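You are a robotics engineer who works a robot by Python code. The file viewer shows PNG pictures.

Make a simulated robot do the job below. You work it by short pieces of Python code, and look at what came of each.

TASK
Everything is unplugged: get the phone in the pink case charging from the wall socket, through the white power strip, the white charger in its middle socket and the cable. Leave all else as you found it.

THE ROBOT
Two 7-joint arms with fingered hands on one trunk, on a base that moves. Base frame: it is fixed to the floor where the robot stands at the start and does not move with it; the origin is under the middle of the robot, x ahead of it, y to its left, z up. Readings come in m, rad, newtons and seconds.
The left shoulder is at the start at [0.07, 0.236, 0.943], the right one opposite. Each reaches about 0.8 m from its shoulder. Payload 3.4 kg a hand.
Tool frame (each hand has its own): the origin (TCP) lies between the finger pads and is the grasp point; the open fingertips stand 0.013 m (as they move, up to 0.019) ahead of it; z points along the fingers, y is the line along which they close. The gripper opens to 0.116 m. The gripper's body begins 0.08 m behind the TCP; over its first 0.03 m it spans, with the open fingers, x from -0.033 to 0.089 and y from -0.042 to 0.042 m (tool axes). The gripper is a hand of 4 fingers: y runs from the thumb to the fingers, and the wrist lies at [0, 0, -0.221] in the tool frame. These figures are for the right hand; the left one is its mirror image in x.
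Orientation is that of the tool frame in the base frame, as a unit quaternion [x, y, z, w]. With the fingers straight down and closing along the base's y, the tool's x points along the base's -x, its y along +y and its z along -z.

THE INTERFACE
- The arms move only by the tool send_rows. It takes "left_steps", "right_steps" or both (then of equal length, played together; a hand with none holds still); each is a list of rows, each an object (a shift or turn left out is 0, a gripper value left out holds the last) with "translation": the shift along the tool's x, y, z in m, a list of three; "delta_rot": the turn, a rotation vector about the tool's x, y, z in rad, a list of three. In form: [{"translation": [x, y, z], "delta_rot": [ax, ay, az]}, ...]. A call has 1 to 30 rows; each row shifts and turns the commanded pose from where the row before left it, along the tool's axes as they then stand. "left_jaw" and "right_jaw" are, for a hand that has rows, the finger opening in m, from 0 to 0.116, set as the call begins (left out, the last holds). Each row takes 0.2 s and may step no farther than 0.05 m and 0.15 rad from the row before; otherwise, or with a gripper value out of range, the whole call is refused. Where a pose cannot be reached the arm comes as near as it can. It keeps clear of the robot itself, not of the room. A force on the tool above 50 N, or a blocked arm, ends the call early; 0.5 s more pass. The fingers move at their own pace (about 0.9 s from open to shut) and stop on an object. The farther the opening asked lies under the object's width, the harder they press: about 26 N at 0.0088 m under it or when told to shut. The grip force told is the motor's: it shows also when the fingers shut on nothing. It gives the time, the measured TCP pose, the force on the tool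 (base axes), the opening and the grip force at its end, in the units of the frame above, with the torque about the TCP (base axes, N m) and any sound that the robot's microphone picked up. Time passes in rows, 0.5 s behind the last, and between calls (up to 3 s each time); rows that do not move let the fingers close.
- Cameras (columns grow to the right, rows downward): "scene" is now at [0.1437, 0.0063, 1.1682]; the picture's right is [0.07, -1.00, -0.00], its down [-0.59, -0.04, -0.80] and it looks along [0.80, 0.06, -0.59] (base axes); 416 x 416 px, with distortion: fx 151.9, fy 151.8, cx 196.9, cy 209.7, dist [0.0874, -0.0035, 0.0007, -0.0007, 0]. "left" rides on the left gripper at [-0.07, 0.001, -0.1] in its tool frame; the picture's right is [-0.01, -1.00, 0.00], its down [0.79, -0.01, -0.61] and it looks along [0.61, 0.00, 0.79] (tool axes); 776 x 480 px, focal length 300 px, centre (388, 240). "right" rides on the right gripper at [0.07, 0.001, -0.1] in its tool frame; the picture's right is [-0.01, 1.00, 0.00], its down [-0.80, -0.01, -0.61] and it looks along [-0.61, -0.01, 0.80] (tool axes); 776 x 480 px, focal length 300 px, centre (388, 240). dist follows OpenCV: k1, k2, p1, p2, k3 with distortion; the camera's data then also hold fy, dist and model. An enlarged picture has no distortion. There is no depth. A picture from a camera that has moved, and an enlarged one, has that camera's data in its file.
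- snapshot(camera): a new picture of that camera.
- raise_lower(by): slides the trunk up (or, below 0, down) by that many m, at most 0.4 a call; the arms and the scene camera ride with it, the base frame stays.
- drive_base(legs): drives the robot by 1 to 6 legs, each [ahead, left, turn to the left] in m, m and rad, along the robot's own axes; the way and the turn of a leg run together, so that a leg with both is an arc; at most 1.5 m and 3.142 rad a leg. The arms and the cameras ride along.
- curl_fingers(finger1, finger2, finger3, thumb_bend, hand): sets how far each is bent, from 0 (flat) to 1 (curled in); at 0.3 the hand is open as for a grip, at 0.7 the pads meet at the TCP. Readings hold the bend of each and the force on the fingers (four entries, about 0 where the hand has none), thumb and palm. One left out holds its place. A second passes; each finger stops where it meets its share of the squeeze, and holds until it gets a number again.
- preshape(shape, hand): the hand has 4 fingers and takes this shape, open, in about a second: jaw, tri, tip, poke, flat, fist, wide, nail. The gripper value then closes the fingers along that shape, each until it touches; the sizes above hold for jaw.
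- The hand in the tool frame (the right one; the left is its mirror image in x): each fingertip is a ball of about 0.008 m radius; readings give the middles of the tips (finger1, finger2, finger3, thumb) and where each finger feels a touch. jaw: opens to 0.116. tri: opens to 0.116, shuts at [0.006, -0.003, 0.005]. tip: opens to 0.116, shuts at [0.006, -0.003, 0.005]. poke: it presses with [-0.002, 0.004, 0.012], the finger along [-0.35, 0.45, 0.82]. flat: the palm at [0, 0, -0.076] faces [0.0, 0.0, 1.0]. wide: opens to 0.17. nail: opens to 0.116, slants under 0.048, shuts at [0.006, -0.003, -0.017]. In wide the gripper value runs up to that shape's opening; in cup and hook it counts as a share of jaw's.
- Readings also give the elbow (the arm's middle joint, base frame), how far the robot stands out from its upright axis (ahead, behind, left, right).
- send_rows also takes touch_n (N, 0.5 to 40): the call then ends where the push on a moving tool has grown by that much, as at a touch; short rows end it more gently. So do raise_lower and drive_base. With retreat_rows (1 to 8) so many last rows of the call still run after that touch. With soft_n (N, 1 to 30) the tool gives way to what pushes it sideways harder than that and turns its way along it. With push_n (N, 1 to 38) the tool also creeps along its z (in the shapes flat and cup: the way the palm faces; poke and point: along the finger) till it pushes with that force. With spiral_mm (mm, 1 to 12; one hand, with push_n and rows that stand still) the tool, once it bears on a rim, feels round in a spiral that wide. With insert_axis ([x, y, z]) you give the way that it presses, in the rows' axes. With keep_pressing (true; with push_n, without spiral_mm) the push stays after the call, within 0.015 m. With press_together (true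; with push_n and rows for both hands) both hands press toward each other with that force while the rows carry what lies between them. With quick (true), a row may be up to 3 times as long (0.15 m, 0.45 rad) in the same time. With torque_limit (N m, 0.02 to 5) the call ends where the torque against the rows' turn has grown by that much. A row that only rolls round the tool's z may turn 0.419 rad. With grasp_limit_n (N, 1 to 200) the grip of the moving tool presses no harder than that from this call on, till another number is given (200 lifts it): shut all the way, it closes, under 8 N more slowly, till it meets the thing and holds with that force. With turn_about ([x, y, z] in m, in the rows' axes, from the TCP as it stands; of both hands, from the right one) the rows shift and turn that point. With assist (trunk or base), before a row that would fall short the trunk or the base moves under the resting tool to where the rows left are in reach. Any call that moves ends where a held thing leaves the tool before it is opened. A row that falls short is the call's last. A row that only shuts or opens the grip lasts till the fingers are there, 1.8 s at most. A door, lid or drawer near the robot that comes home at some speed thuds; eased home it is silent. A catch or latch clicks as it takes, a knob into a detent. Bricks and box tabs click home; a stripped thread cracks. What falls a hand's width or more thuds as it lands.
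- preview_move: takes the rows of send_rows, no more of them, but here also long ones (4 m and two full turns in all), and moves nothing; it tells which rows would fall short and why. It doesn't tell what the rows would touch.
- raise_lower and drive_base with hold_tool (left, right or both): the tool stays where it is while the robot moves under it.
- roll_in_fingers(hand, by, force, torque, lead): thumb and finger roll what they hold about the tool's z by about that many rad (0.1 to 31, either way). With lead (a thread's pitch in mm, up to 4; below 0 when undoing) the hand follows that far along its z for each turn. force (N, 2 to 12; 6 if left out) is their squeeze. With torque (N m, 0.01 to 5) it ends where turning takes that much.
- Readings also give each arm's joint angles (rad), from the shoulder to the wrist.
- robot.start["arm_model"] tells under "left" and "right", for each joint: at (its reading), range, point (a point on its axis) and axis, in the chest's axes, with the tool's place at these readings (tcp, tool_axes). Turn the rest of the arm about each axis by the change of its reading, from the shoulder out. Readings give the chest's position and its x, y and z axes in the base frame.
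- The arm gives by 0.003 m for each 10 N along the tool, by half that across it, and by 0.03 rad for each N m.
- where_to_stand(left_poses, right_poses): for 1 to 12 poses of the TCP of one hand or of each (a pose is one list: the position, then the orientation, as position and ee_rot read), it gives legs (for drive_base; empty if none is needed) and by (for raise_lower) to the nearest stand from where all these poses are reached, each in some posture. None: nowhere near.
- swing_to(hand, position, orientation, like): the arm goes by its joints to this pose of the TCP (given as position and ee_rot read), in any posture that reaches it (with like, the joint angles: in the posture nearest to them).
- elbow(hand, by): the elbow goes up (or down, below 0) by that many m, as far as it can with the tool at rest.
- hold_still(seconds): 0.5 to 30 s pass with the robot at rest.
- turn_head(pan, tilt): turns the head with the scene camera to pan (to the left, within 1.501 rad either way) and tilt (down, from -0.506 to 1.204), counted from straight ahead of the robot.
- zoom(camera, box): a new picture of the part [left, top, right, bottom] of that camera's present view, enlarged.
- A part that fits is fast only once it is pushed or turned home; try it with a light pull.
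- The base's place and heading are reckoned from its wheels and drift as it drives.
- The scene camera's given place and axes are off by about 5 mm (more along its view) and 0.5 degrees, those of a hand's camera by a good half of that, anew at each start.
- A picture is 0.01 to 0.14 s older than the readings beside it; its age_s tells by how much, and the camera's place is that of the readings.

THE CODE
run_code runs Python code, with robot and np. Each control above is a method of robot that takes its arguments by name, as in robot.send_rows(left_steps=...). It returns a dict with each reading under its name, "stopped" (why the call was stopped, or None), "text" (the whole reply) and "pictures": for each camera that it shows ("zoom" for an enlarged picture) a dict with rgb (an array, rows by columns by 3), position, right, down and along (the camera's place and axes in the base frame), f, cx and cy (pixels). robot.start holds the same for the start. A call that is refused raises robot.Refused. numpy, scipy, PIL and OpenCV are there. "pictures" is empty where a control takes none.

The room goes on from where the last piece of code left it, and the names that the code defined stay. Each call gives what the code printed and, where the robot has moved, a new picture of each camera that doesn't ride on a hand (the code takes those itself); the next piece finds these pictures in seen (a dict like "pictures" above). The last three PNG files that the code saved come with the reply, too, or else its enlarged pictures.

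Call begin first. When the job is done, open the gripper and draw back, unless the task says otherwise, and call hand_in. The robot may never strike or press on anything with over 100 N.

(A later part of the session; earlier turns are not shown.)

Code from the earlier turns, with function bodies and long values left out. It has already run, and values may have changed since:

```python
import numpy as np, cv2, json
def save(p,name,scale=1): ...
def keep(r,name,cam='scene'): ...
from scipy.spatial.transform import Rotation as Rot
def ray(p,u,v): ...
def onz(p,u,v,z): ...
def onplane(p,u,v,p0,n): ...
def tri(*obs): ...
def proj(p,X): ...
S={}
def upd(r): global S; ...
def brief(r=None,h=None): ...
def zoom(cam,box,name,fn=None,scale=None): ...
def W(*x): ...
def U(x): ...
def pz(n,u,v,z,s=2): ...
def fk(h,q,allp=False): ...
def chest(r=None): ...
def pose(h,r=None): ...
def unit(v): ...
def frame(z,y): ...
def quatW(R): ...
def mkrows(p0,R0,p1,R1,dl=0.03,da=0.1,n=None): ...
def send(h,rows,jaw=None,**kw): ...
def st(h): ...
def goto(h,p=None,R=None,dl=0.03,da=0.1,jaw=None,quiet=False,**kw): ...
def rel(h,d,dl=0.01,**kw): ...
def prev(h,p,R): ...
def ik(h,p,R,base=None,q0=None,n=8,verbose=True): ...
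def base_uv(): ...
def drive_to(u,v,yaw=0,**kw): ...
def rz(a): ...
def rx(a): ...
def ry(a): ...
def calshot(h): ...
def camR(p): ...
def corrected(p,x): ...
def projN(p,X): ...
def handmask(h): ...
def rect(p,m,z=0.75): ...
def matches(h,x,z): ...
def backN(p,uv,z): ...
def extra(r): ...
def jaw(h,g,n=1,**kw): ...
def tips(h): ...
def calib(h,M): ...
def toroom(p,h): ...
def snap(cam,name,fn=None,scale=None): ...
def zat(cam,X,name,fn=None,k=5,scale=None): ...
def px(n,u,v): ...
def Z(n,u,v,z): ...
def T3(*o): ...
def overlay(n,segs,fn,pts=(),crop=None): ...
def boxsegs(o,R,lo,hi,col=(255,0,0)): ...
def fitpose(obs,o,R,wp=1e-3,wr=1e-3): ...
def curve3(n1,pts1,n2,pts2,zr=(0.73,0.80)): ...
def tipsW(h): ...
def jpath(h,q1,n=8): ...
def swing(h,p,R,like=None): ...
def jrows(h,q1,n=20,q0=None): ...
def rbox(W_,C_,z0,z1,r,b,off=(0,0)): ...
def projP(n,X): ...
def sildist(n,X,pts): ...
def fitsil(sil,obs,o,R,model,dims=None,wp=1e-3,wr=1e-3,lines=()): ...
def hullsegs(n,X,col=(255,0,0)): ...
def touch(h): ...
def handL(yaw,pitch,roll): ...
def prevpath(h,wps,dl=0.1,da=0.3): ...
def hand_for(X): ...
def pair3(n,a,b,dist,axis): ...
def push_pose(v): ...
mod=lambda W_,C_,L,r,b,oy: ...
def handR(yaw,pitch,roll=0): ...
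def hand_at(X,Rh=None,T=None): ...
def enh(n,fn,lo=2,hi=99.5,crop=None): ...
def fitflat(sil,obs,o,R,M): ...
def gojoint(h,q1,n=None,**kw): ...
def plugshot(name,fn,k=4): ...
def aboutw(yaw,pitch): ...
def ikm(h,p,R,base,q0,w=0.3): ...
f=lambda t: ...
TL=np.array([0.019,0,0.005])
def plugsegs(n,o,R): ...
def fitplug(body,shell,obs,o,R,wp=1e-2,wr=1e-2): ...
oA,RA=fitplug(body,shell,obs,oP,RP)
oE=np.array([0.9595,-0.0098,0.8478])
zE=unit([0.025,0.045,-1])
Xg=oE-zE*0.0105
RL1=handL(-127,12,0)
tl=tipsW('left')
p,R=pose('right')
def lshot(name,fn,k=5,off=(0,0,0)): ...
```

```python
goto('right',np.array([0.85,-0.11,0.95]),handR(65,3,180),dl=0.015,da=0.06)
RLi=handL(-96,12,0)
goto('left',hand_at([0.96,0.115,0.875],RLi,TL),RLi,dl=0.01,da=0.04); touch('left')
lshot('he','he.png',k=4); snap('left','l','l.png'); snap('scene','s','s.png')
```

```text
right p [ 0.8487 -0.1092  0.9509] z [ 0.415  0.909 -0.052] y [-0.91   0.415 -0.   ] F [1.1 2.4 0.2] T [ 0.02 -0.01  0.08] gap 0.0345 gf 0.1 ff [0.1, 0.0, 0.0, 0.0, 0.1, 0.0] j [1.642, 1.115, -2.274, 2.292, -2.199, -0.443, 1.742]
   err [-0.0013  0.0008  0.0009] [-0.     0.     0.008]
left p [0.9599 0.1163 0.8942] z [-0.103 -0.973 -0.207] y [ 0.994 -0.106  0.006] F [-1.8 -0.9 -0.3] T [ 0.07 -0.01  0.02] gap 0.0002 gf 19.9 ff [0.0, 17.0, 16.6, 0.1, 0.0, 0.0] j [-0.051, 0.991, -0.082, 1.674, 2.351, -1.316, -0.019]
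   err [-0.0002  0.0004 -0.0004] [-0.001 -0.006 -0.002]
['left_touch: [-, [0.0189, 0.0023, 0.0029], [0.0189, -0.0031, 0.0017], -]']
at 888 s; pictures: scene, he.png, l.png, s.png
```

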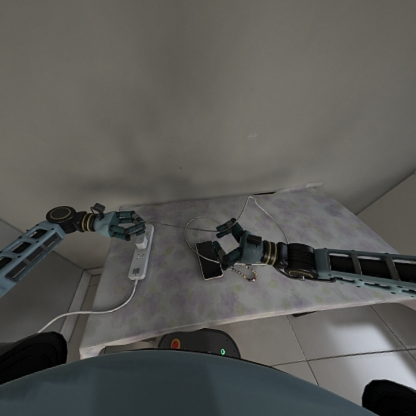

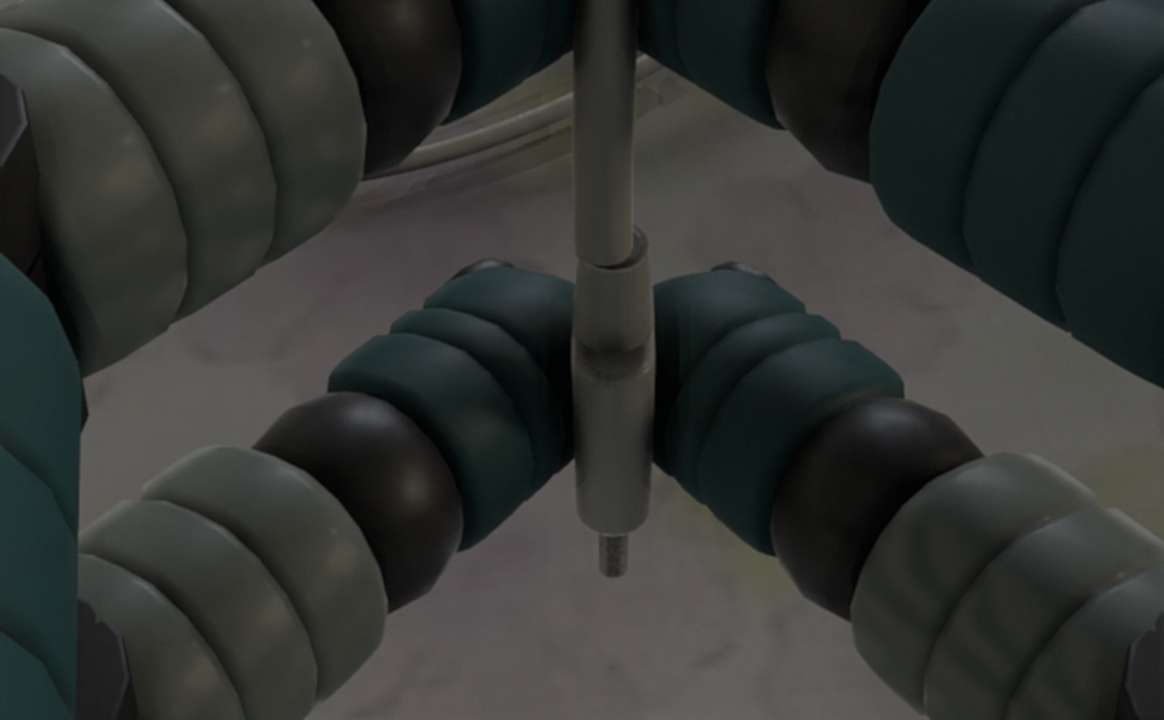

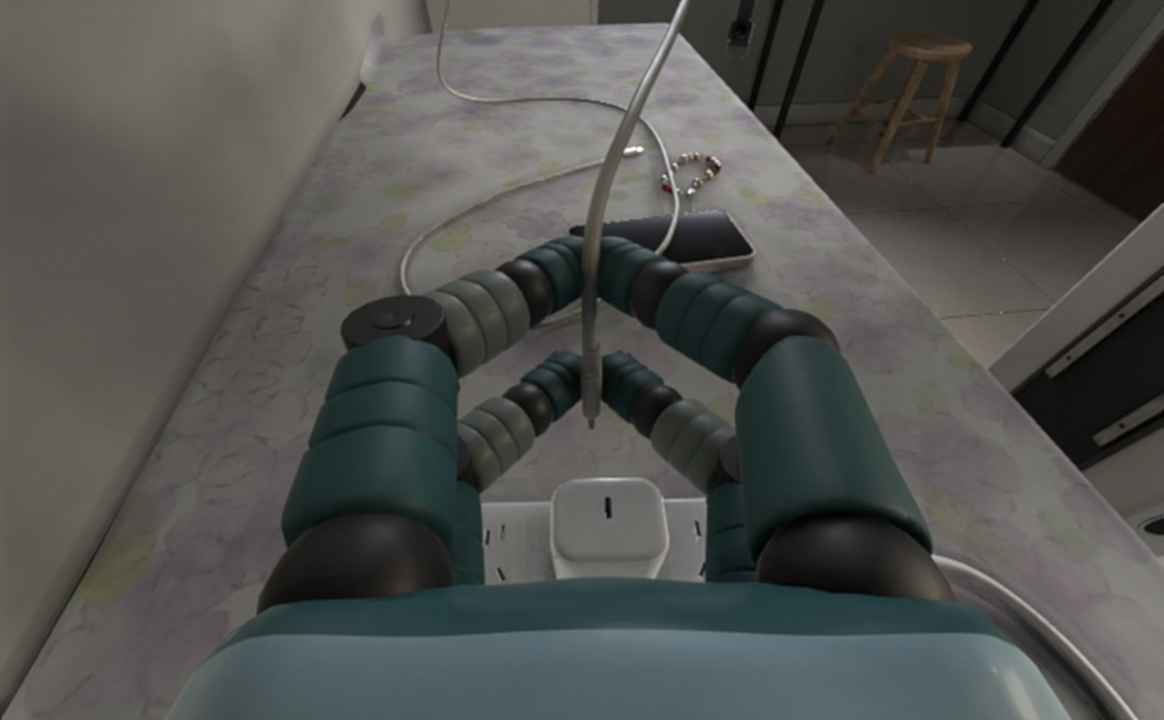

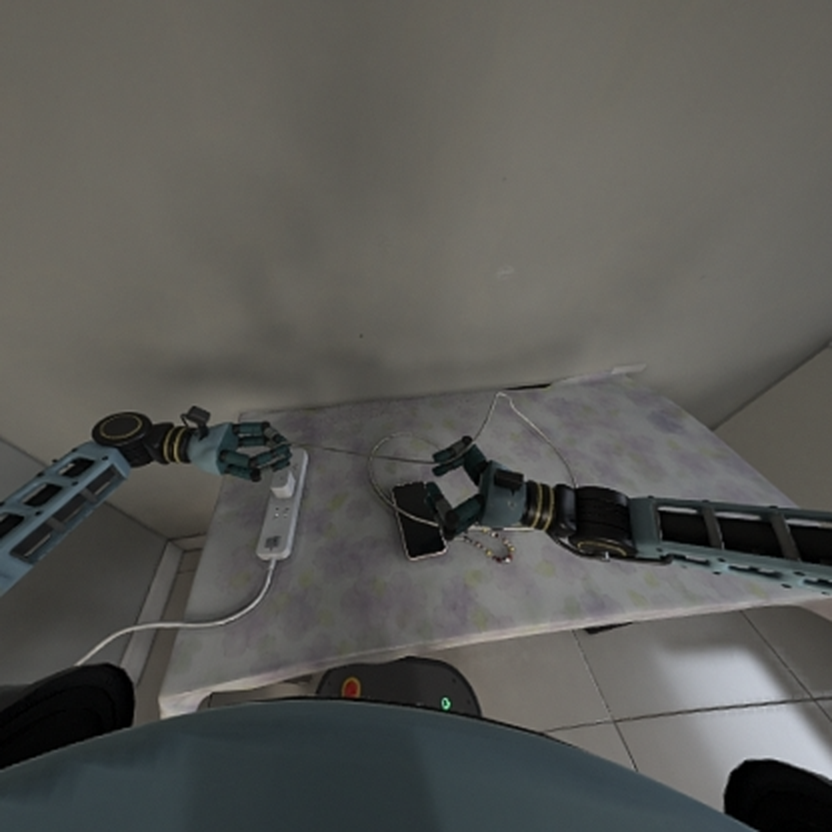

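```python
upd(robot.hold_still(seconds=1.0)); st('left'); st('right'); touch('right')
p,R=pose('right')
zat('scene',p+[0.02,-0.03,0],'zs','zs.png',k=5)
snap('right','r','r.png')
```

```text
left p [0.96   0.1162 0.8941] z [-0.103 -0.973 -0.207] y [ 0.994 -0.106  0.006] F [ 0.1 -1.5 -0.8] T [ 0.07 -0.03 -0.01] gap 0.0002 gf 19.9 ff [0.1, 17.0, 16.7, 0.0, 0.1, 0.0] j [-0.049, 0.99, -0.084, 1.672, 2.351, -1.318, -0.019]
right p [ 0.8489 -0.1099  0.9503] z [ 0.426  0.903 -0.051] y [-0.904  0.427  0.002] F [ 0.5  1.5 -0.5] T [-0.03  0.06  0.04] gap 0.0345 gf 0.0 ff [0.0, 0.0, 0.0, 0.1, 0.0, 0.0] j [1.616, 1.11, -2.267, 2.281, -2.189, -0.449, 1.719]
[]
at 889 s; pictures: scene, zs.png, r.png
```

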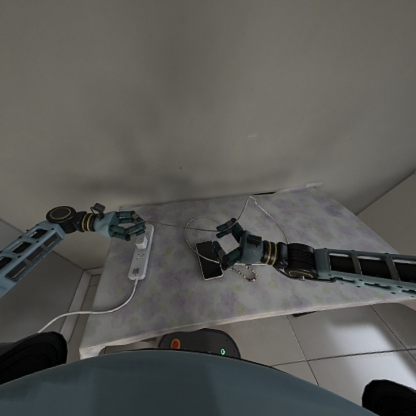

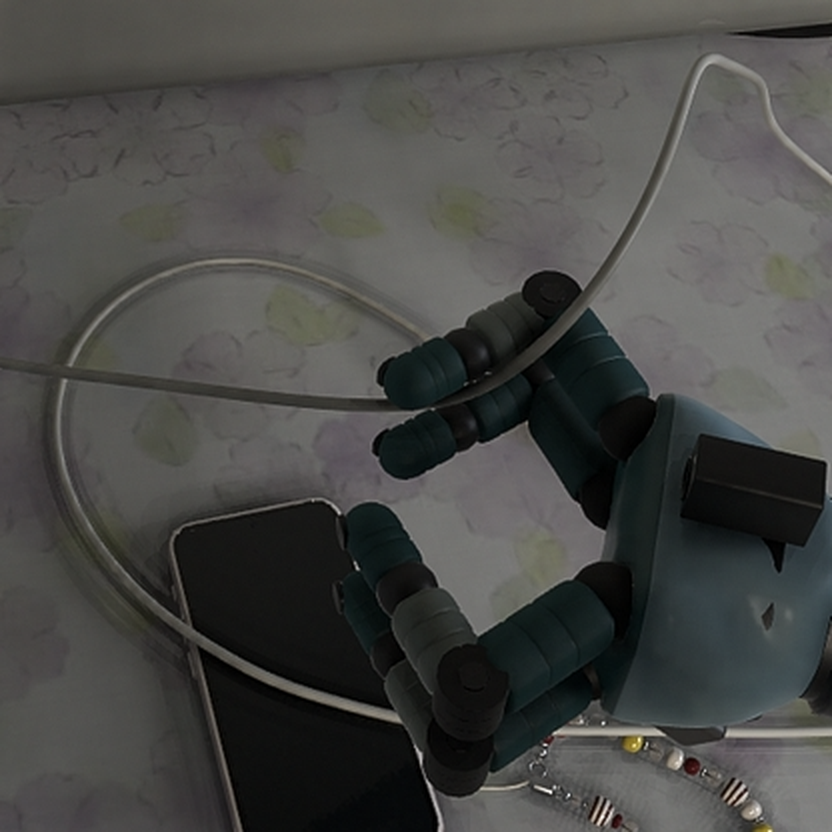

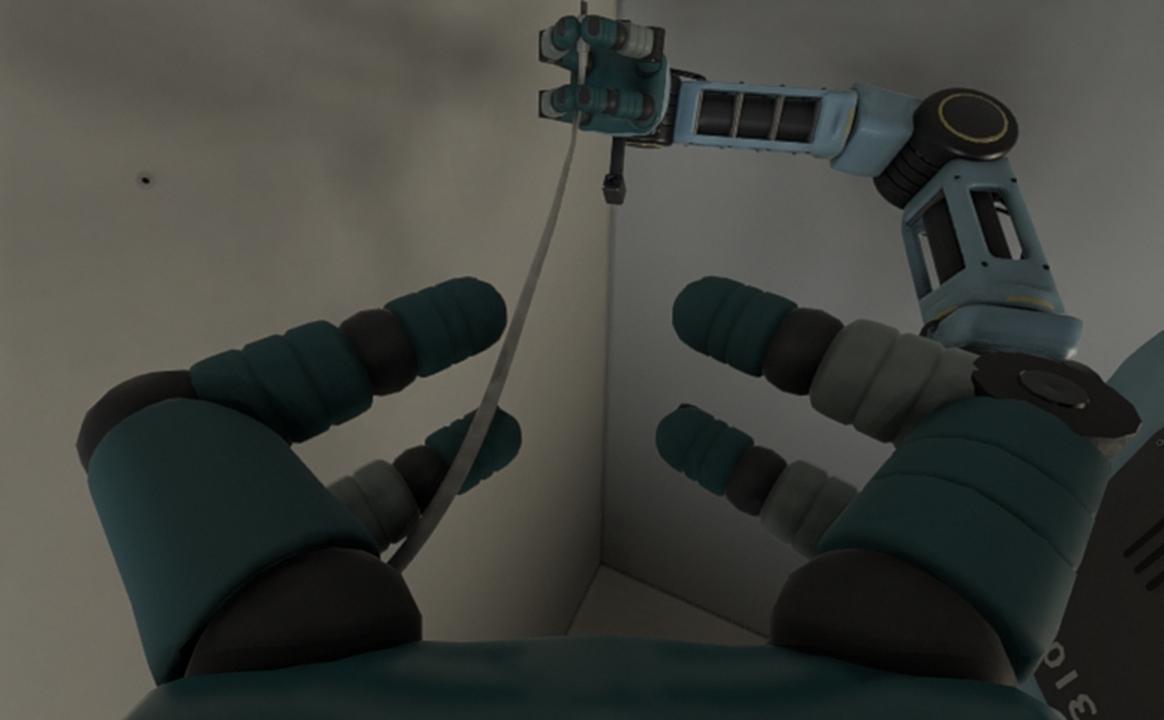

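```python
p,R=pose('right')
goto('right',p+[0.03,0.01,0],R,dl=0.008,quiet=True)
upd(robot.preshape(shape='jaw',hand='right'))
upd(robot.hold_still(seconds=0.5)); st('left'); st('right')
p,R=pose('right')
zat('scene',p+[0.02,-0.03,0],'zs','zs.png',k=4)
snap('right','r','r.png'); lshot('he','he.png',k=4)
```

```text
left p [0.9602 0.1168 0.8941] z [-0.102 -0.973 -0.206] y [ 0.994 -0.105  0.005] F [-0.9 -0.1  0.4] T [0.01 0.   0.01] gap 0.0002 gf 20.0 ff [0.1, 16.8, 16.8, 0.1, 0.0, 0.0] j [-0.051, 0.99, -0.082, 1.67, 2.353, -1.319, -0.021]
right p [ 0.8788 -0.1003  0.9483] z [ 0.422  0.905 -0.051] y [-0.906  0.423  0.   ] F [-0.5 -0.8  0. ] T [0.01 0.01 0.02] gap 0.1155 gf 0.1 ff [0.0, 0.0, 0.1, 0.0, 0.0, 0.0] j [1.588, 1.005, -2.203, 2.183, -2.128, -0.454, 1.724]
at 894 s; pictures: scene, zs.png, r.png, he.png
```

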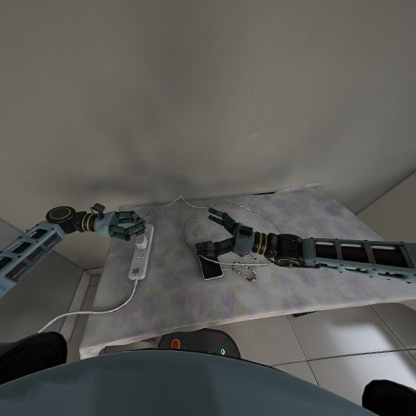

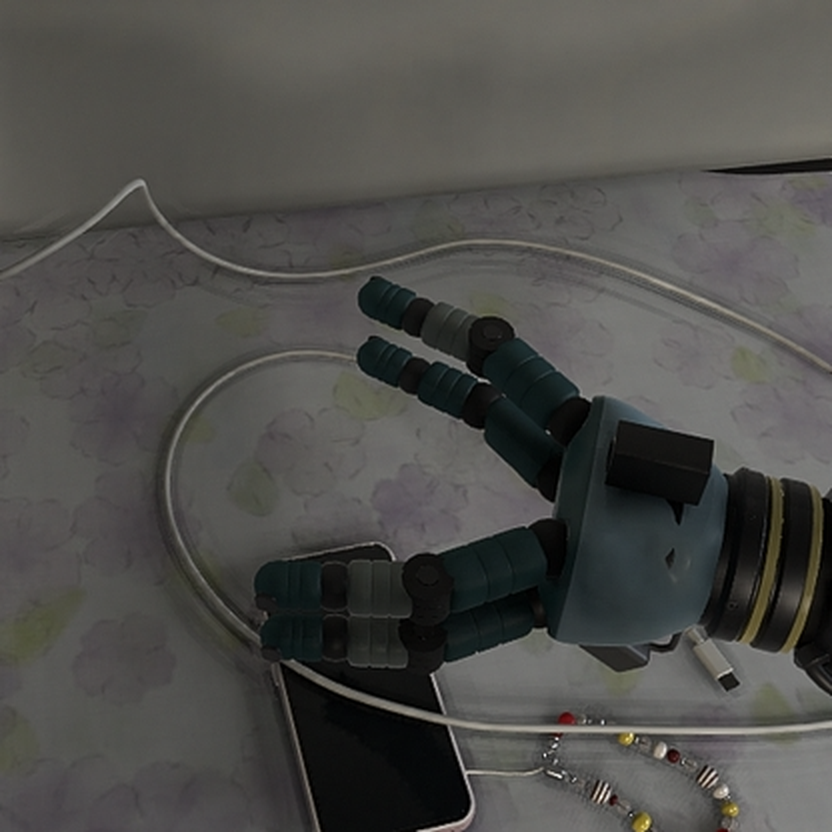

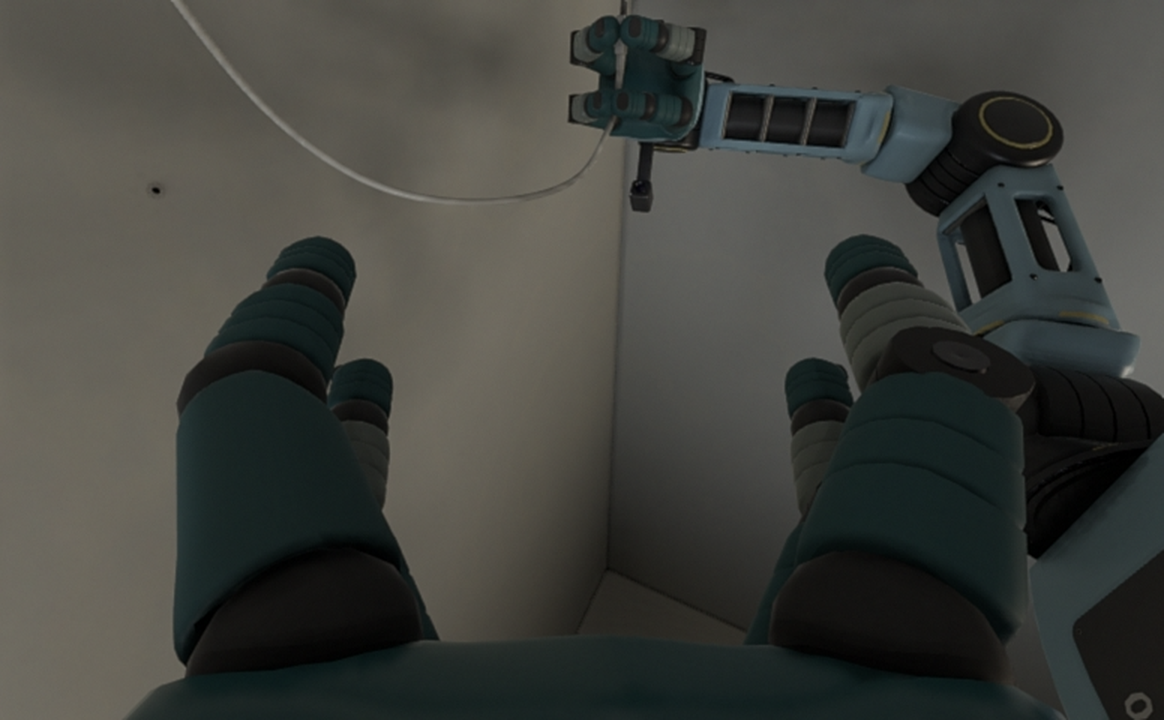

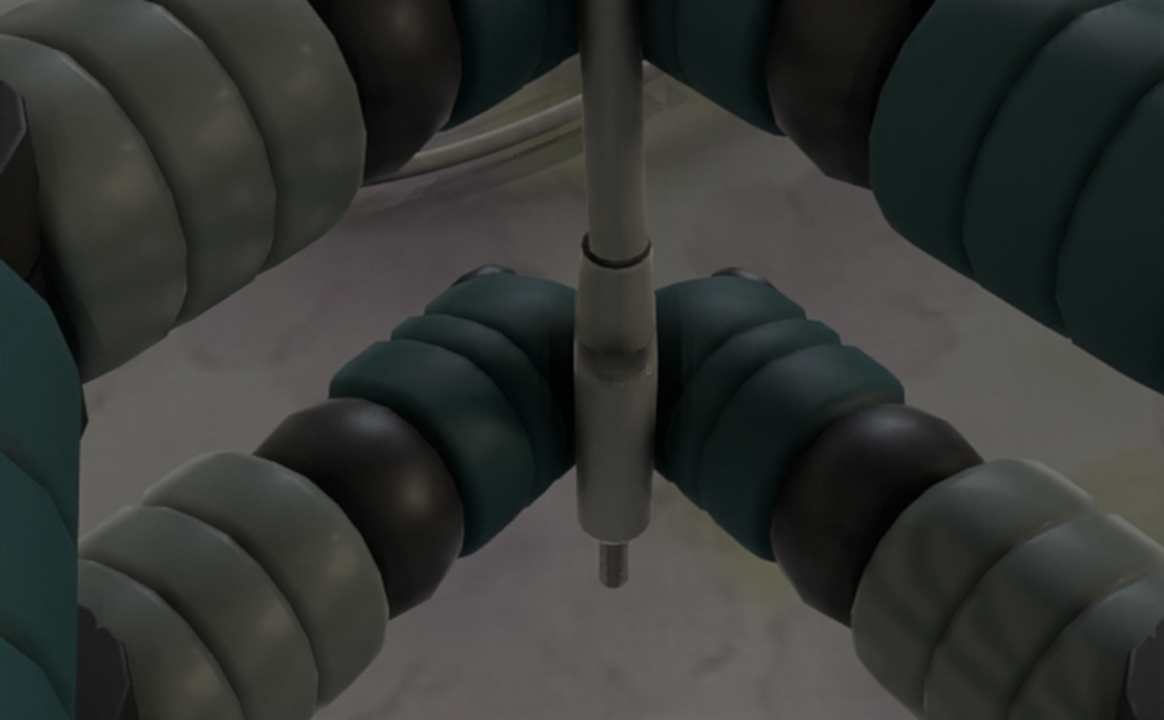

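```python
Rv=handR(35,22,180); pv=np.array([0.85,0.03,0.885])
prev('right',pv,Rv)
goto('right',pv,Rv,dl=0.02,da=0.1,jaw=0.06); print(U(S['right_elbow']))
p,R=pose('left'); Xg=p+R@TL
zat('right',Xg+[0,0,-0.02],'ra','ra.png',k=4)
zat('left',np.array([0.955,0.13,0.824]),'la','la.png',k=4)
snap('right','r','r.png')
```

```text
every row is in reach
right fingertips at the last pose, as now bent (base frame): [[0.811, -0.074, 0.867], [0.824, -0.068, 0.902], [0.879, -0.188, 0.902], [0.866, -0.194, 0.867]]
right p [0.852  0.03   0.8863] z [ 0.761  0.53  -0.374] y [-0.572  0.821  0.001] F [-0.8  0.  -0.6] T [ 0.01  0.01 -0.01] gap 0.0596 gf 0.1 ff [0.0, 0.0, 0.0, 0.0, 0.1, 0.0] j [1.297, 0.3, -2.025, 2.3, -0.222, -1.239, 0.086]
   err [0.002  0.     0.0013] [ 0.001  0.    -0.003]
[ 0.7534 -0.3762  1.0443]
at 898 s; pictures: scene, ra.png, la.png, r.png
```

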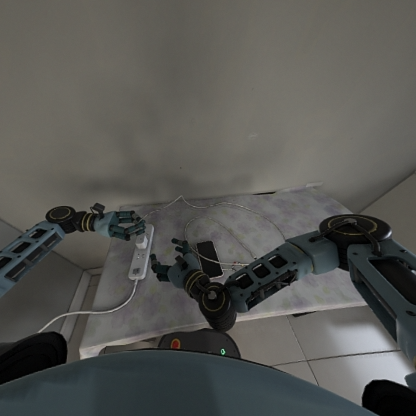

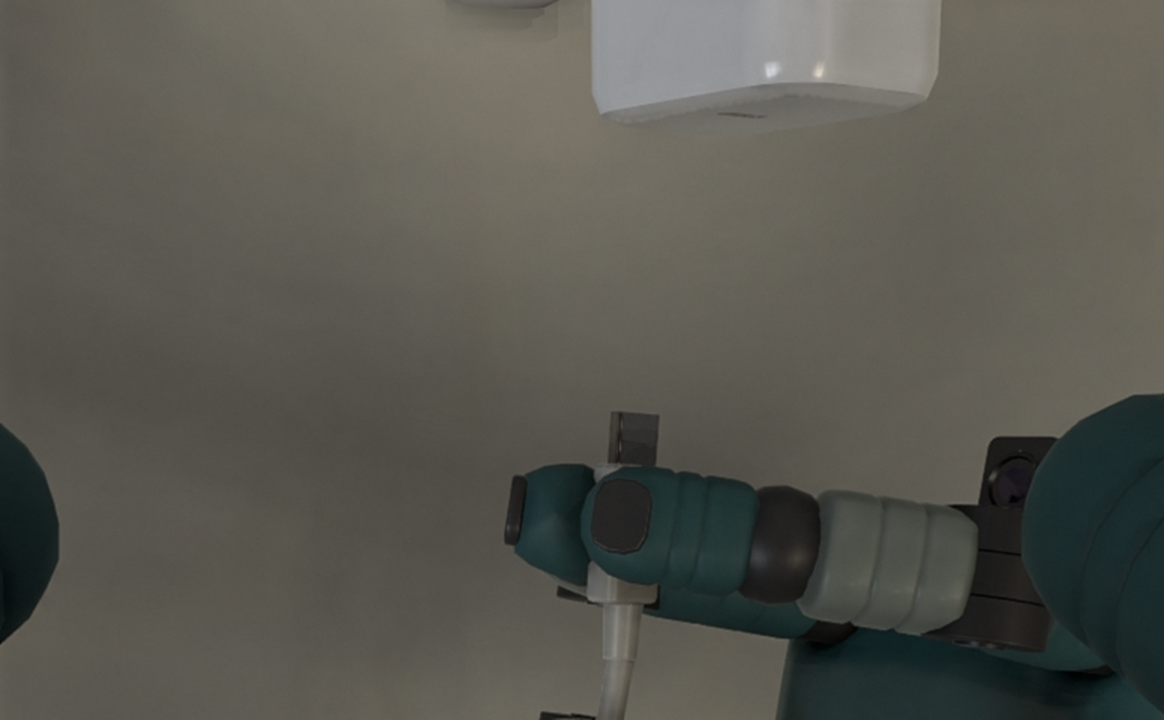

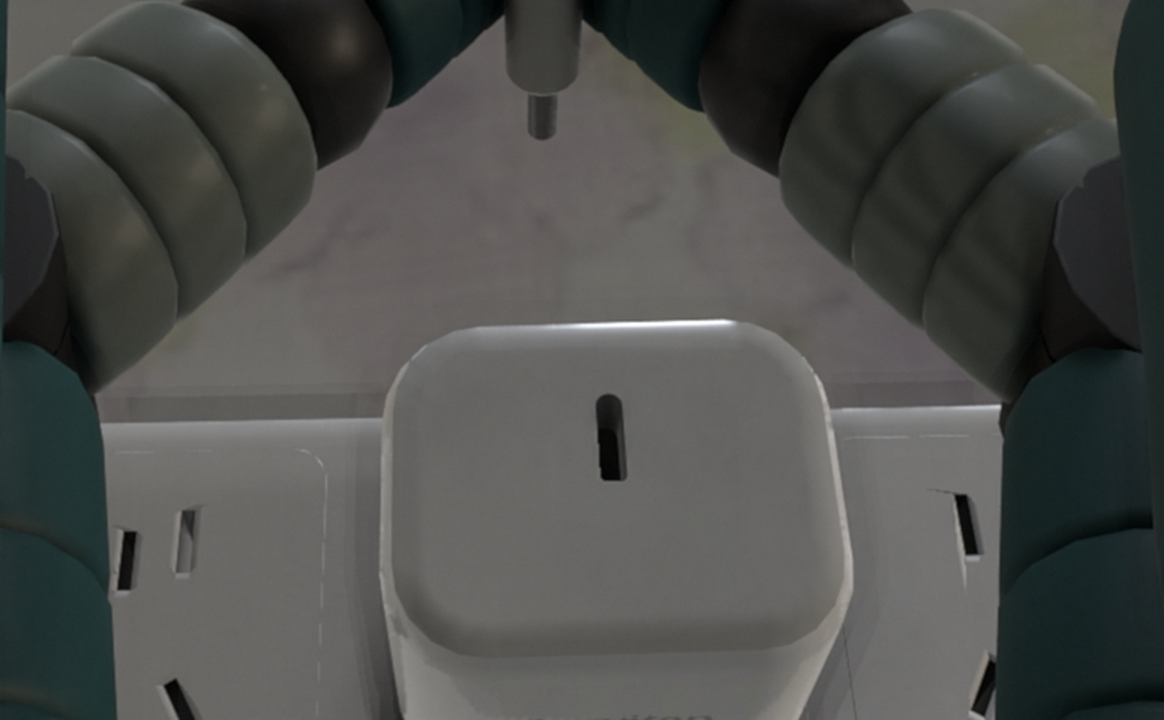

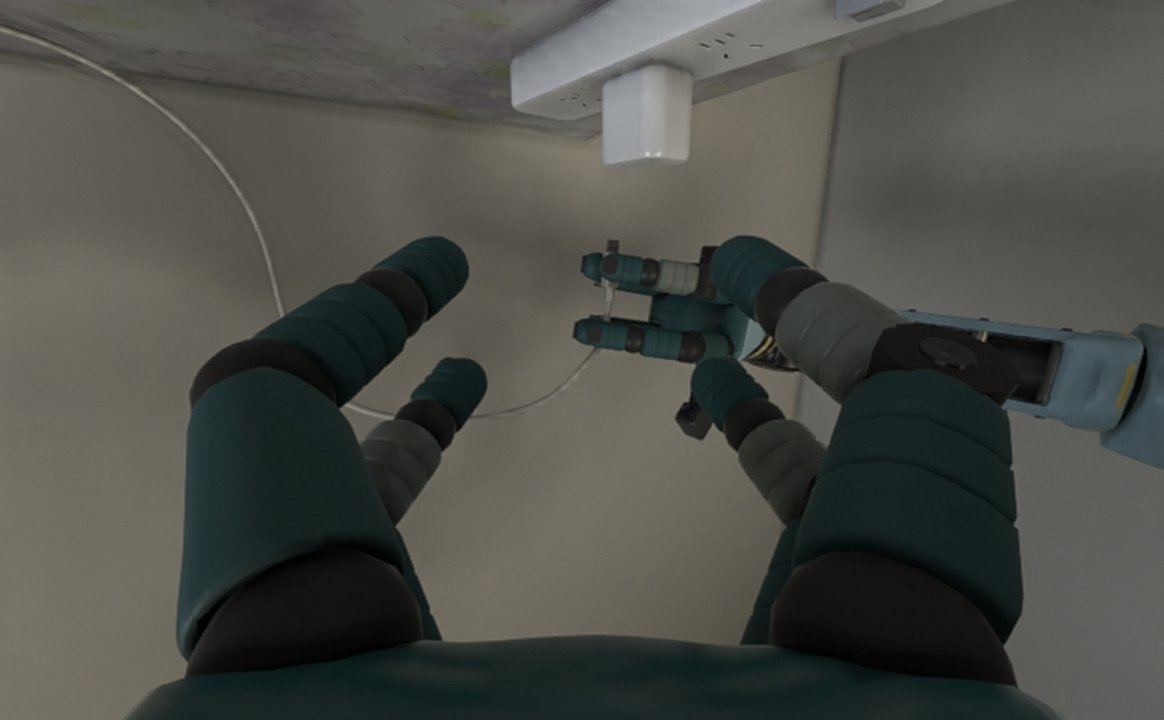

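```python
p,R=pose('left')
o0=p+R@TL+[0,0,-0.009]
body={'ra':[(587,595),(656,597),(620,603),(600,465)],'he':[(576,380),(578,515),(657,380),(651,515),(613,542)]}
shell={'ra':[(611,420),(609,458),(659,420),(657,460),(620,411),(650,414)],'he':[(599,550),(599,578),(627,550),(627,578),(613,588)]}
obs=[('ra',619,659,(0,0,-0.0265)),('he',617,249,(0,0,-0.0265))]
oP,RP=fitplug(body,shell,obs,o0,frame([0,0,-1],[1,-0.1,0])); print(oP,RP)
print('in tool',R.T@(oP-p),'\n',R.T@RP)
port=T3(('la',611,437),('ra',741,115)); print(port)
zP=0.8236
print(Z('la',611,437,zP),Z('la',609,393,zP),Z('la',613,481,zP))
e=Z('la',1000,405,0.781)-Z('la',105,423,0.781); print('strip yaw',np.degrees(np.arctan2(-e[1],-e[0])))
e=Z('la',730,320,zP)-Z('la',480,327,zP); print('charger yaw',np.degrees(np.arctan2(-e[1],-e[0])))
overlay('ra',plugsegs('ra',oP,RP),'o1.png')
```

```text
res [ 4.  -0.1  3.9 -1.  -3.2 -3.1 -1.8 -2.6 -2.6 -1.1 -0.6  0.5  0.4  2.1
  0.1 -1.9  0.2 -2.6 -0.5  2.2  5.1 -1.9 -1.4 -4.3]
sd mm [0.1  0.11 0.11] deg [0.2 0.4 1.8]
[0.9589 0.1238 0.8684] [[ 0.0977  0.9951 -0.0114]
 [ 0.9947 -0.0973  0.0336]
 [ 0.0323 -0.0146 -0.9994]]
in tool [ 0.0265 -0.0022 -0.0013] 
 [[ 0.1743  0.0212  0.9845]
 [-0.0073  0.9998 -0.0202]
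 [-0.9847 -0.0037  0.1745]]
(array([0.9532, 0.1371, 0.8235]), [0.0, 0.0])
[0.9532 0.1372 0.8236] [0.9528 0.1331 0.8236] [0.9536 0.1412 0.8236]
strip yaw -4.772340365584508
charger yaw -4.224491666501505
at 898 s; pictures: o1.png
```

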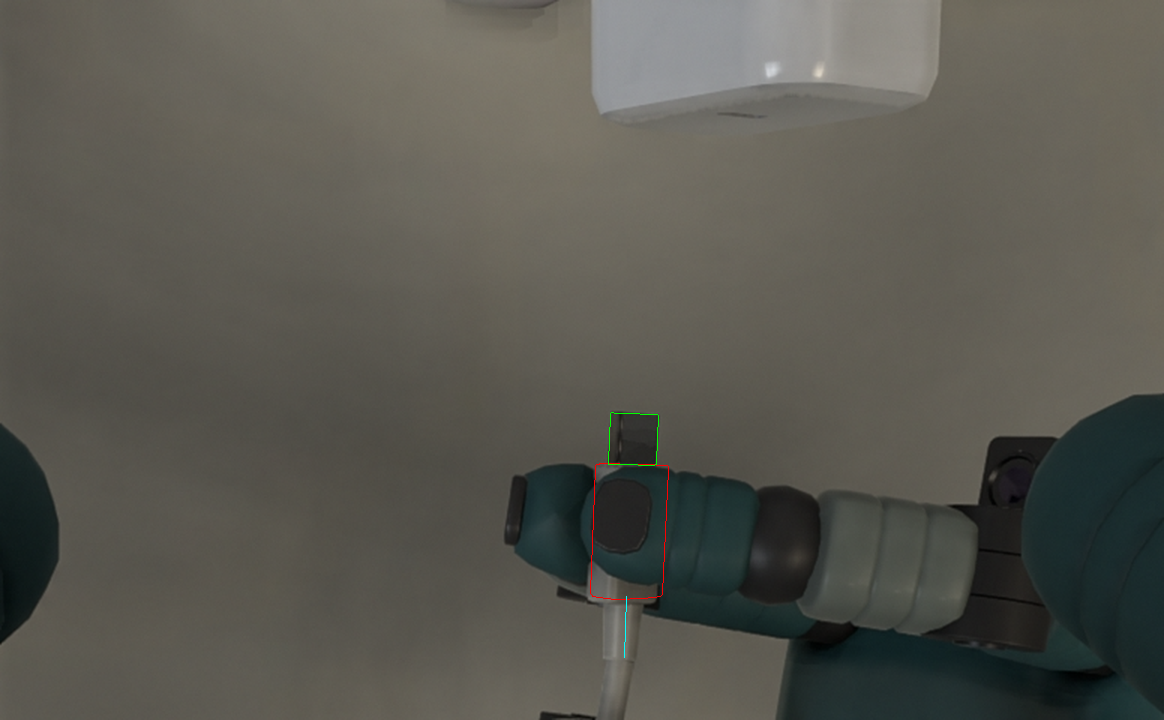

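```python
p,R=pose('left')
tip=oP+RP[:,2]*0.0068; TT=R.T@(tip-p); print(TT)
zt=unit([-0.011,0.045,-1])
Rc=rz(1.0)@Rot.from_rotvec(np.cross(zt,[0,0,-1.])).as_matrix()
RLf=Rc@R
PORT=np.array([0.9532,0.1372,0.8236])
goto('left',hand_at(PORT+[0,0,0.012],RLf,TT),RLf,dl=0.01,quiet=True)
goto('left',hand_at(PORT+[0,0,0.0025],RLf,TT),RLf,dl=0.004); touch('left')
def both(k=6):
    zat('left',PORT+[0,0,0.004],'la','la.png',k=k); zat('right',PORT+[0,0,0.008],'ra','ra.png',k=k)
both()
```

```text
[ 0.0332 -0.0024 -0.0001]
left p [0.9544 0.1303 0.8595] z [-0.082 -0.984 -0.161] y [ 0.996 -0.086  0.019] F [ 0.2 -0.9 -0.4] T [ 0.01 -0.05 -0.02] gap 0.0002 gf 19.6 ff [0.0, 16.5, 16.6, 0.0, 0.1, 0.0] j [-0.091, 0.923, -0.079, 1.571, 2.353, -1.367, -0.147]
   err [-0.     -0.0012  0.0006] [-0.003  0.002  0.001]
['left_touch: [-, [0.0189, 0.0028, 0.0019], [0.019, -0.0031, 0.0023], -]']
at 901 s; pictures: scene, la.png, ra.png
```

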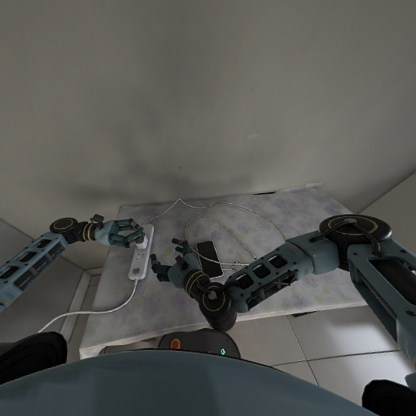

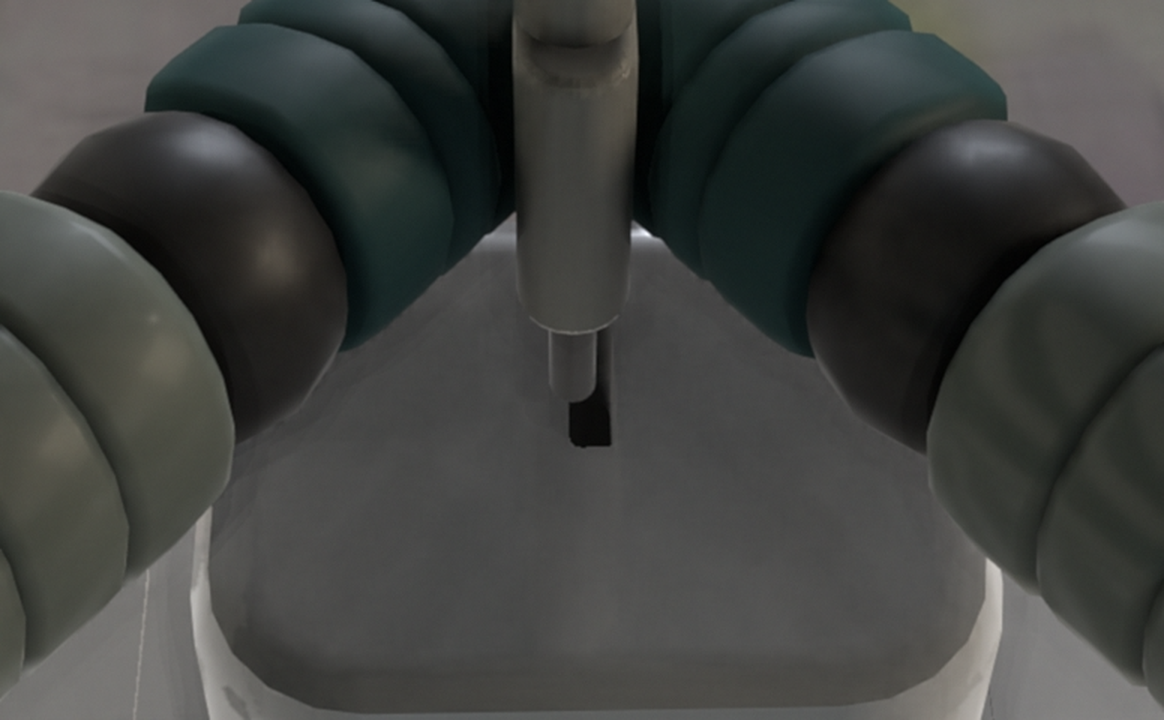

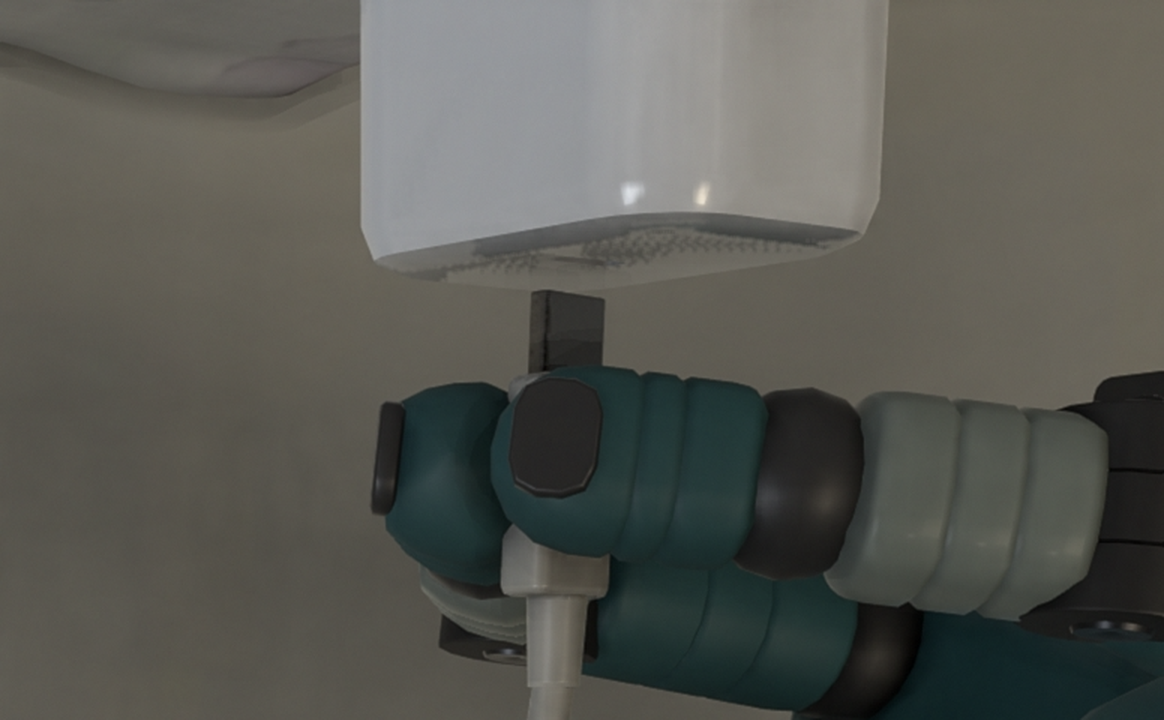

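```python
def reloff(X,obs):
    A=[];b=[]
    for n,du,dv in obs:
        J=np.array([(projP(n,X+1e-4*e)-projP(n,X))/1e-4 for e in np.eye(3)]).T
        A+=list(J); b+=[du,dv]
    d,res,_,_=np.linalg.lstsq(np.array(A),np.array(b),rcond=None); print('d mm',(d*1000).round(2),'res',(np.array(A)@d-b).round(1)); return d
d=reloff(PORT+[0,0.004,0.001],[('la',18,44),('ra',-1,-35)])
rel('left',[d[0],d[1],d[2]+0.0012],dl=0.002)
both()
```

```text
d mm [-0.68  0.39 -3.17] res [-4.8 -4.5 10.5 -3.7]
left p [0.9557 0.1307 0.8574] z [-0.085 -0.983 -0.162] y [ 0.996 -0.089  0.019] F [-0.9 -0.8  1.9] T [ 0.01  0.02 -0.03] gap 0.0001 gf 20.1 ff [0.1, 15.6, 15.9, 0.0, 0.1, 0.1] j [-0.089, 0.918, -0.084, 1.564, 2.349, -1.37, -0.152]
at 901 s; pictures: scene, la.png, ra.png
```

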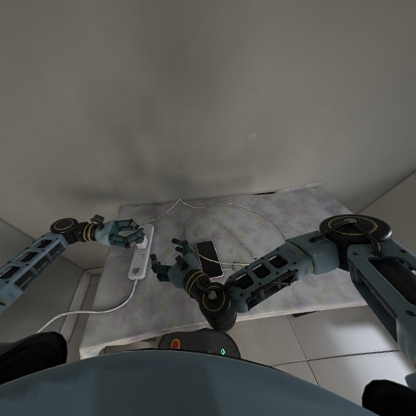

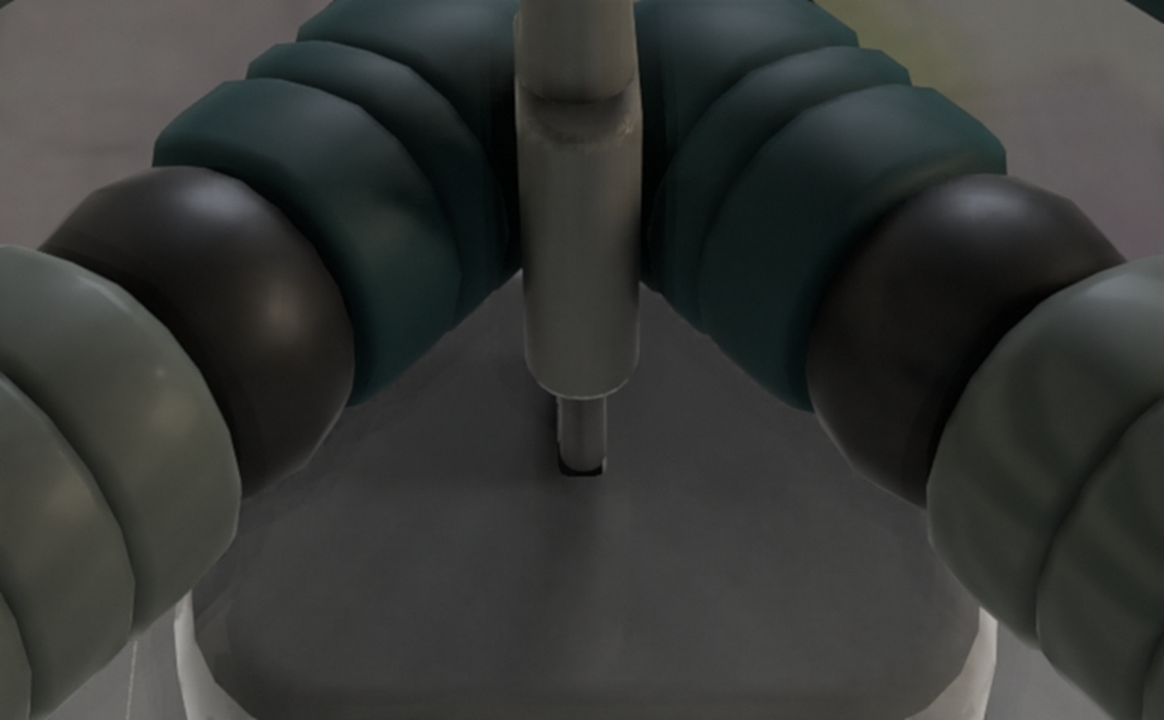

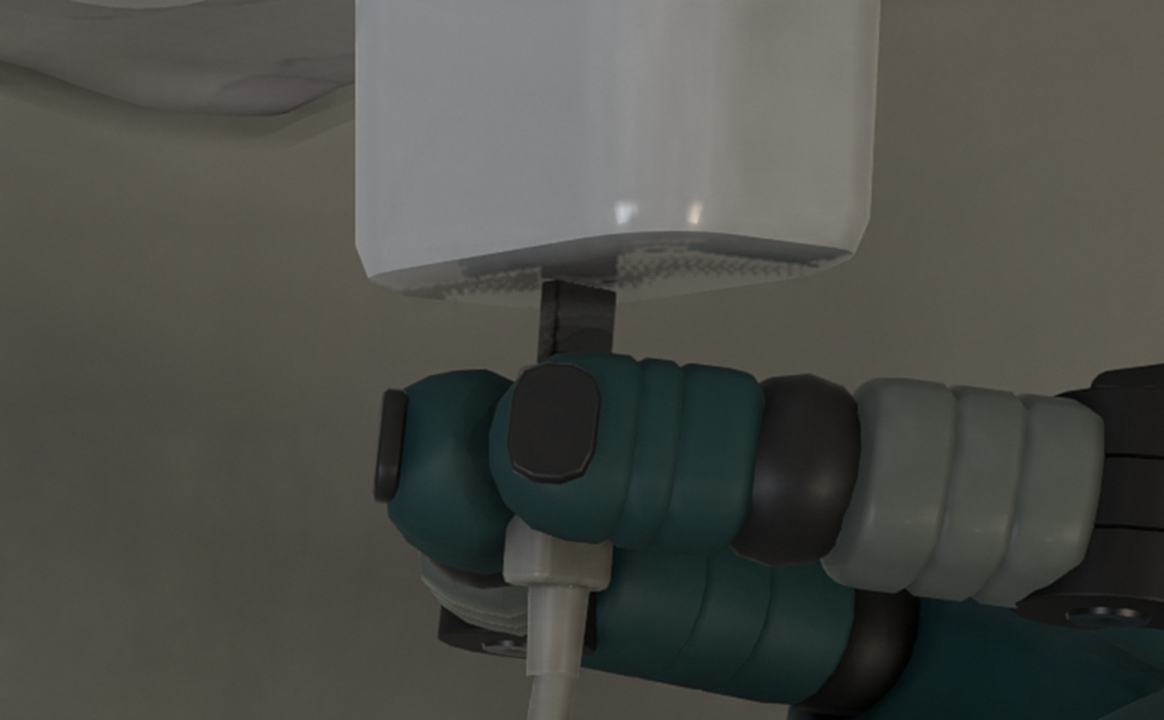

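```python
z0=pose('left')[0][2]
r=rel('left',[0,0,-0.005],dl=0.001,touch_n=5); touch('left'); print('dz',pose('left')[0][2]-z0)
both()
```

```text
left p [0.9542 0.1322 0.8535] z [-0.082 -0.984 -0.161] y [ 0.996 -0.086  0.019] F [ 0.1 -0.3  0.4] T [-0.02 -0.01  0.02] gap 0.0 gf 20.0 ff [0.0, 0.0, 0.0, 0.1, 0.0, 0.1] j [-0.089, 0.913, -0.087, 1.553, 2.346, -1.372, -0.162]
[]
dz -0.0039000000000000146
at 903 s; pictures: scene, la.png, ra.png
```

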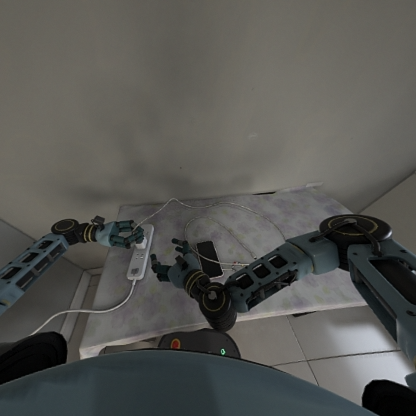

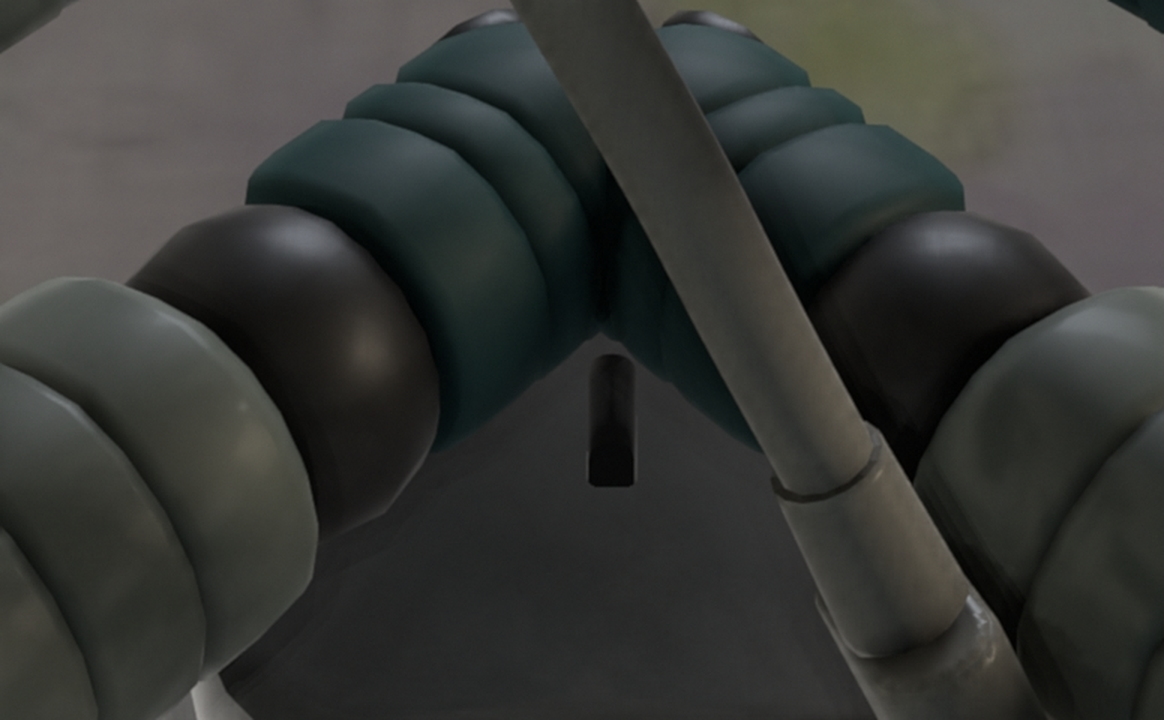

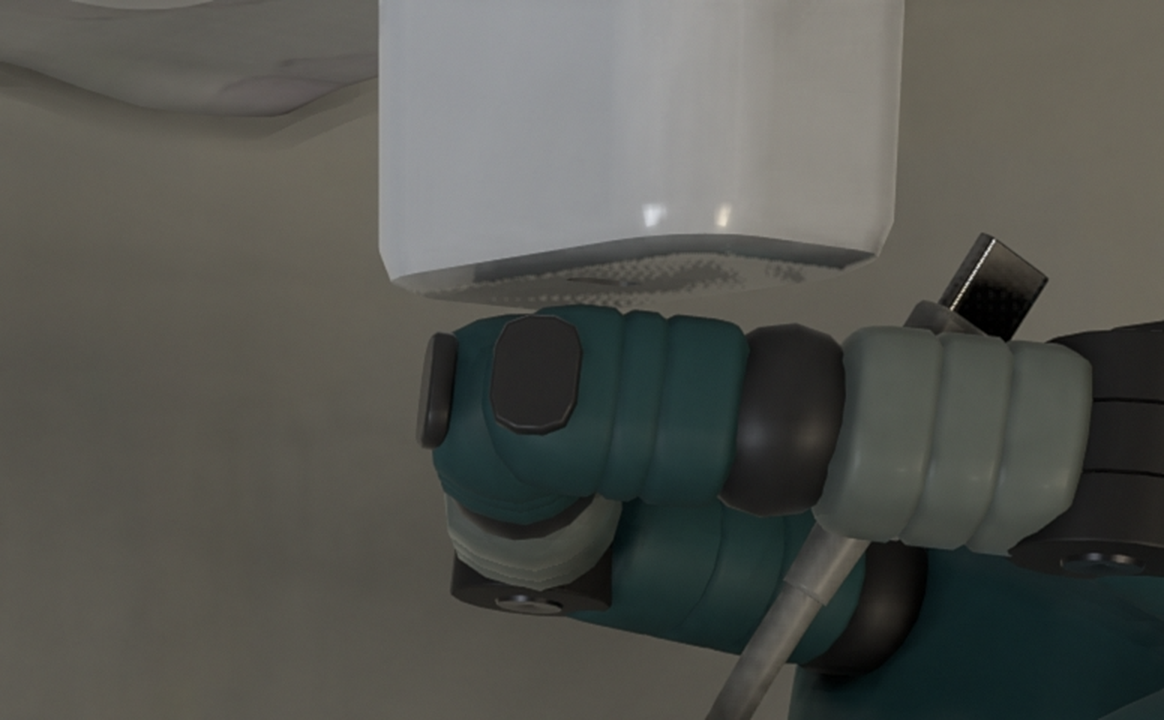

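```python
snap('left','l','l.png'); snap('right','r','r.png')
p,R=pose('left'); zat('scene',p+[0.03,-0.05,0],'zs','zs.png',k=4)
```

```text
at 903 s; pictures: l.png, r.png, zs.png
```

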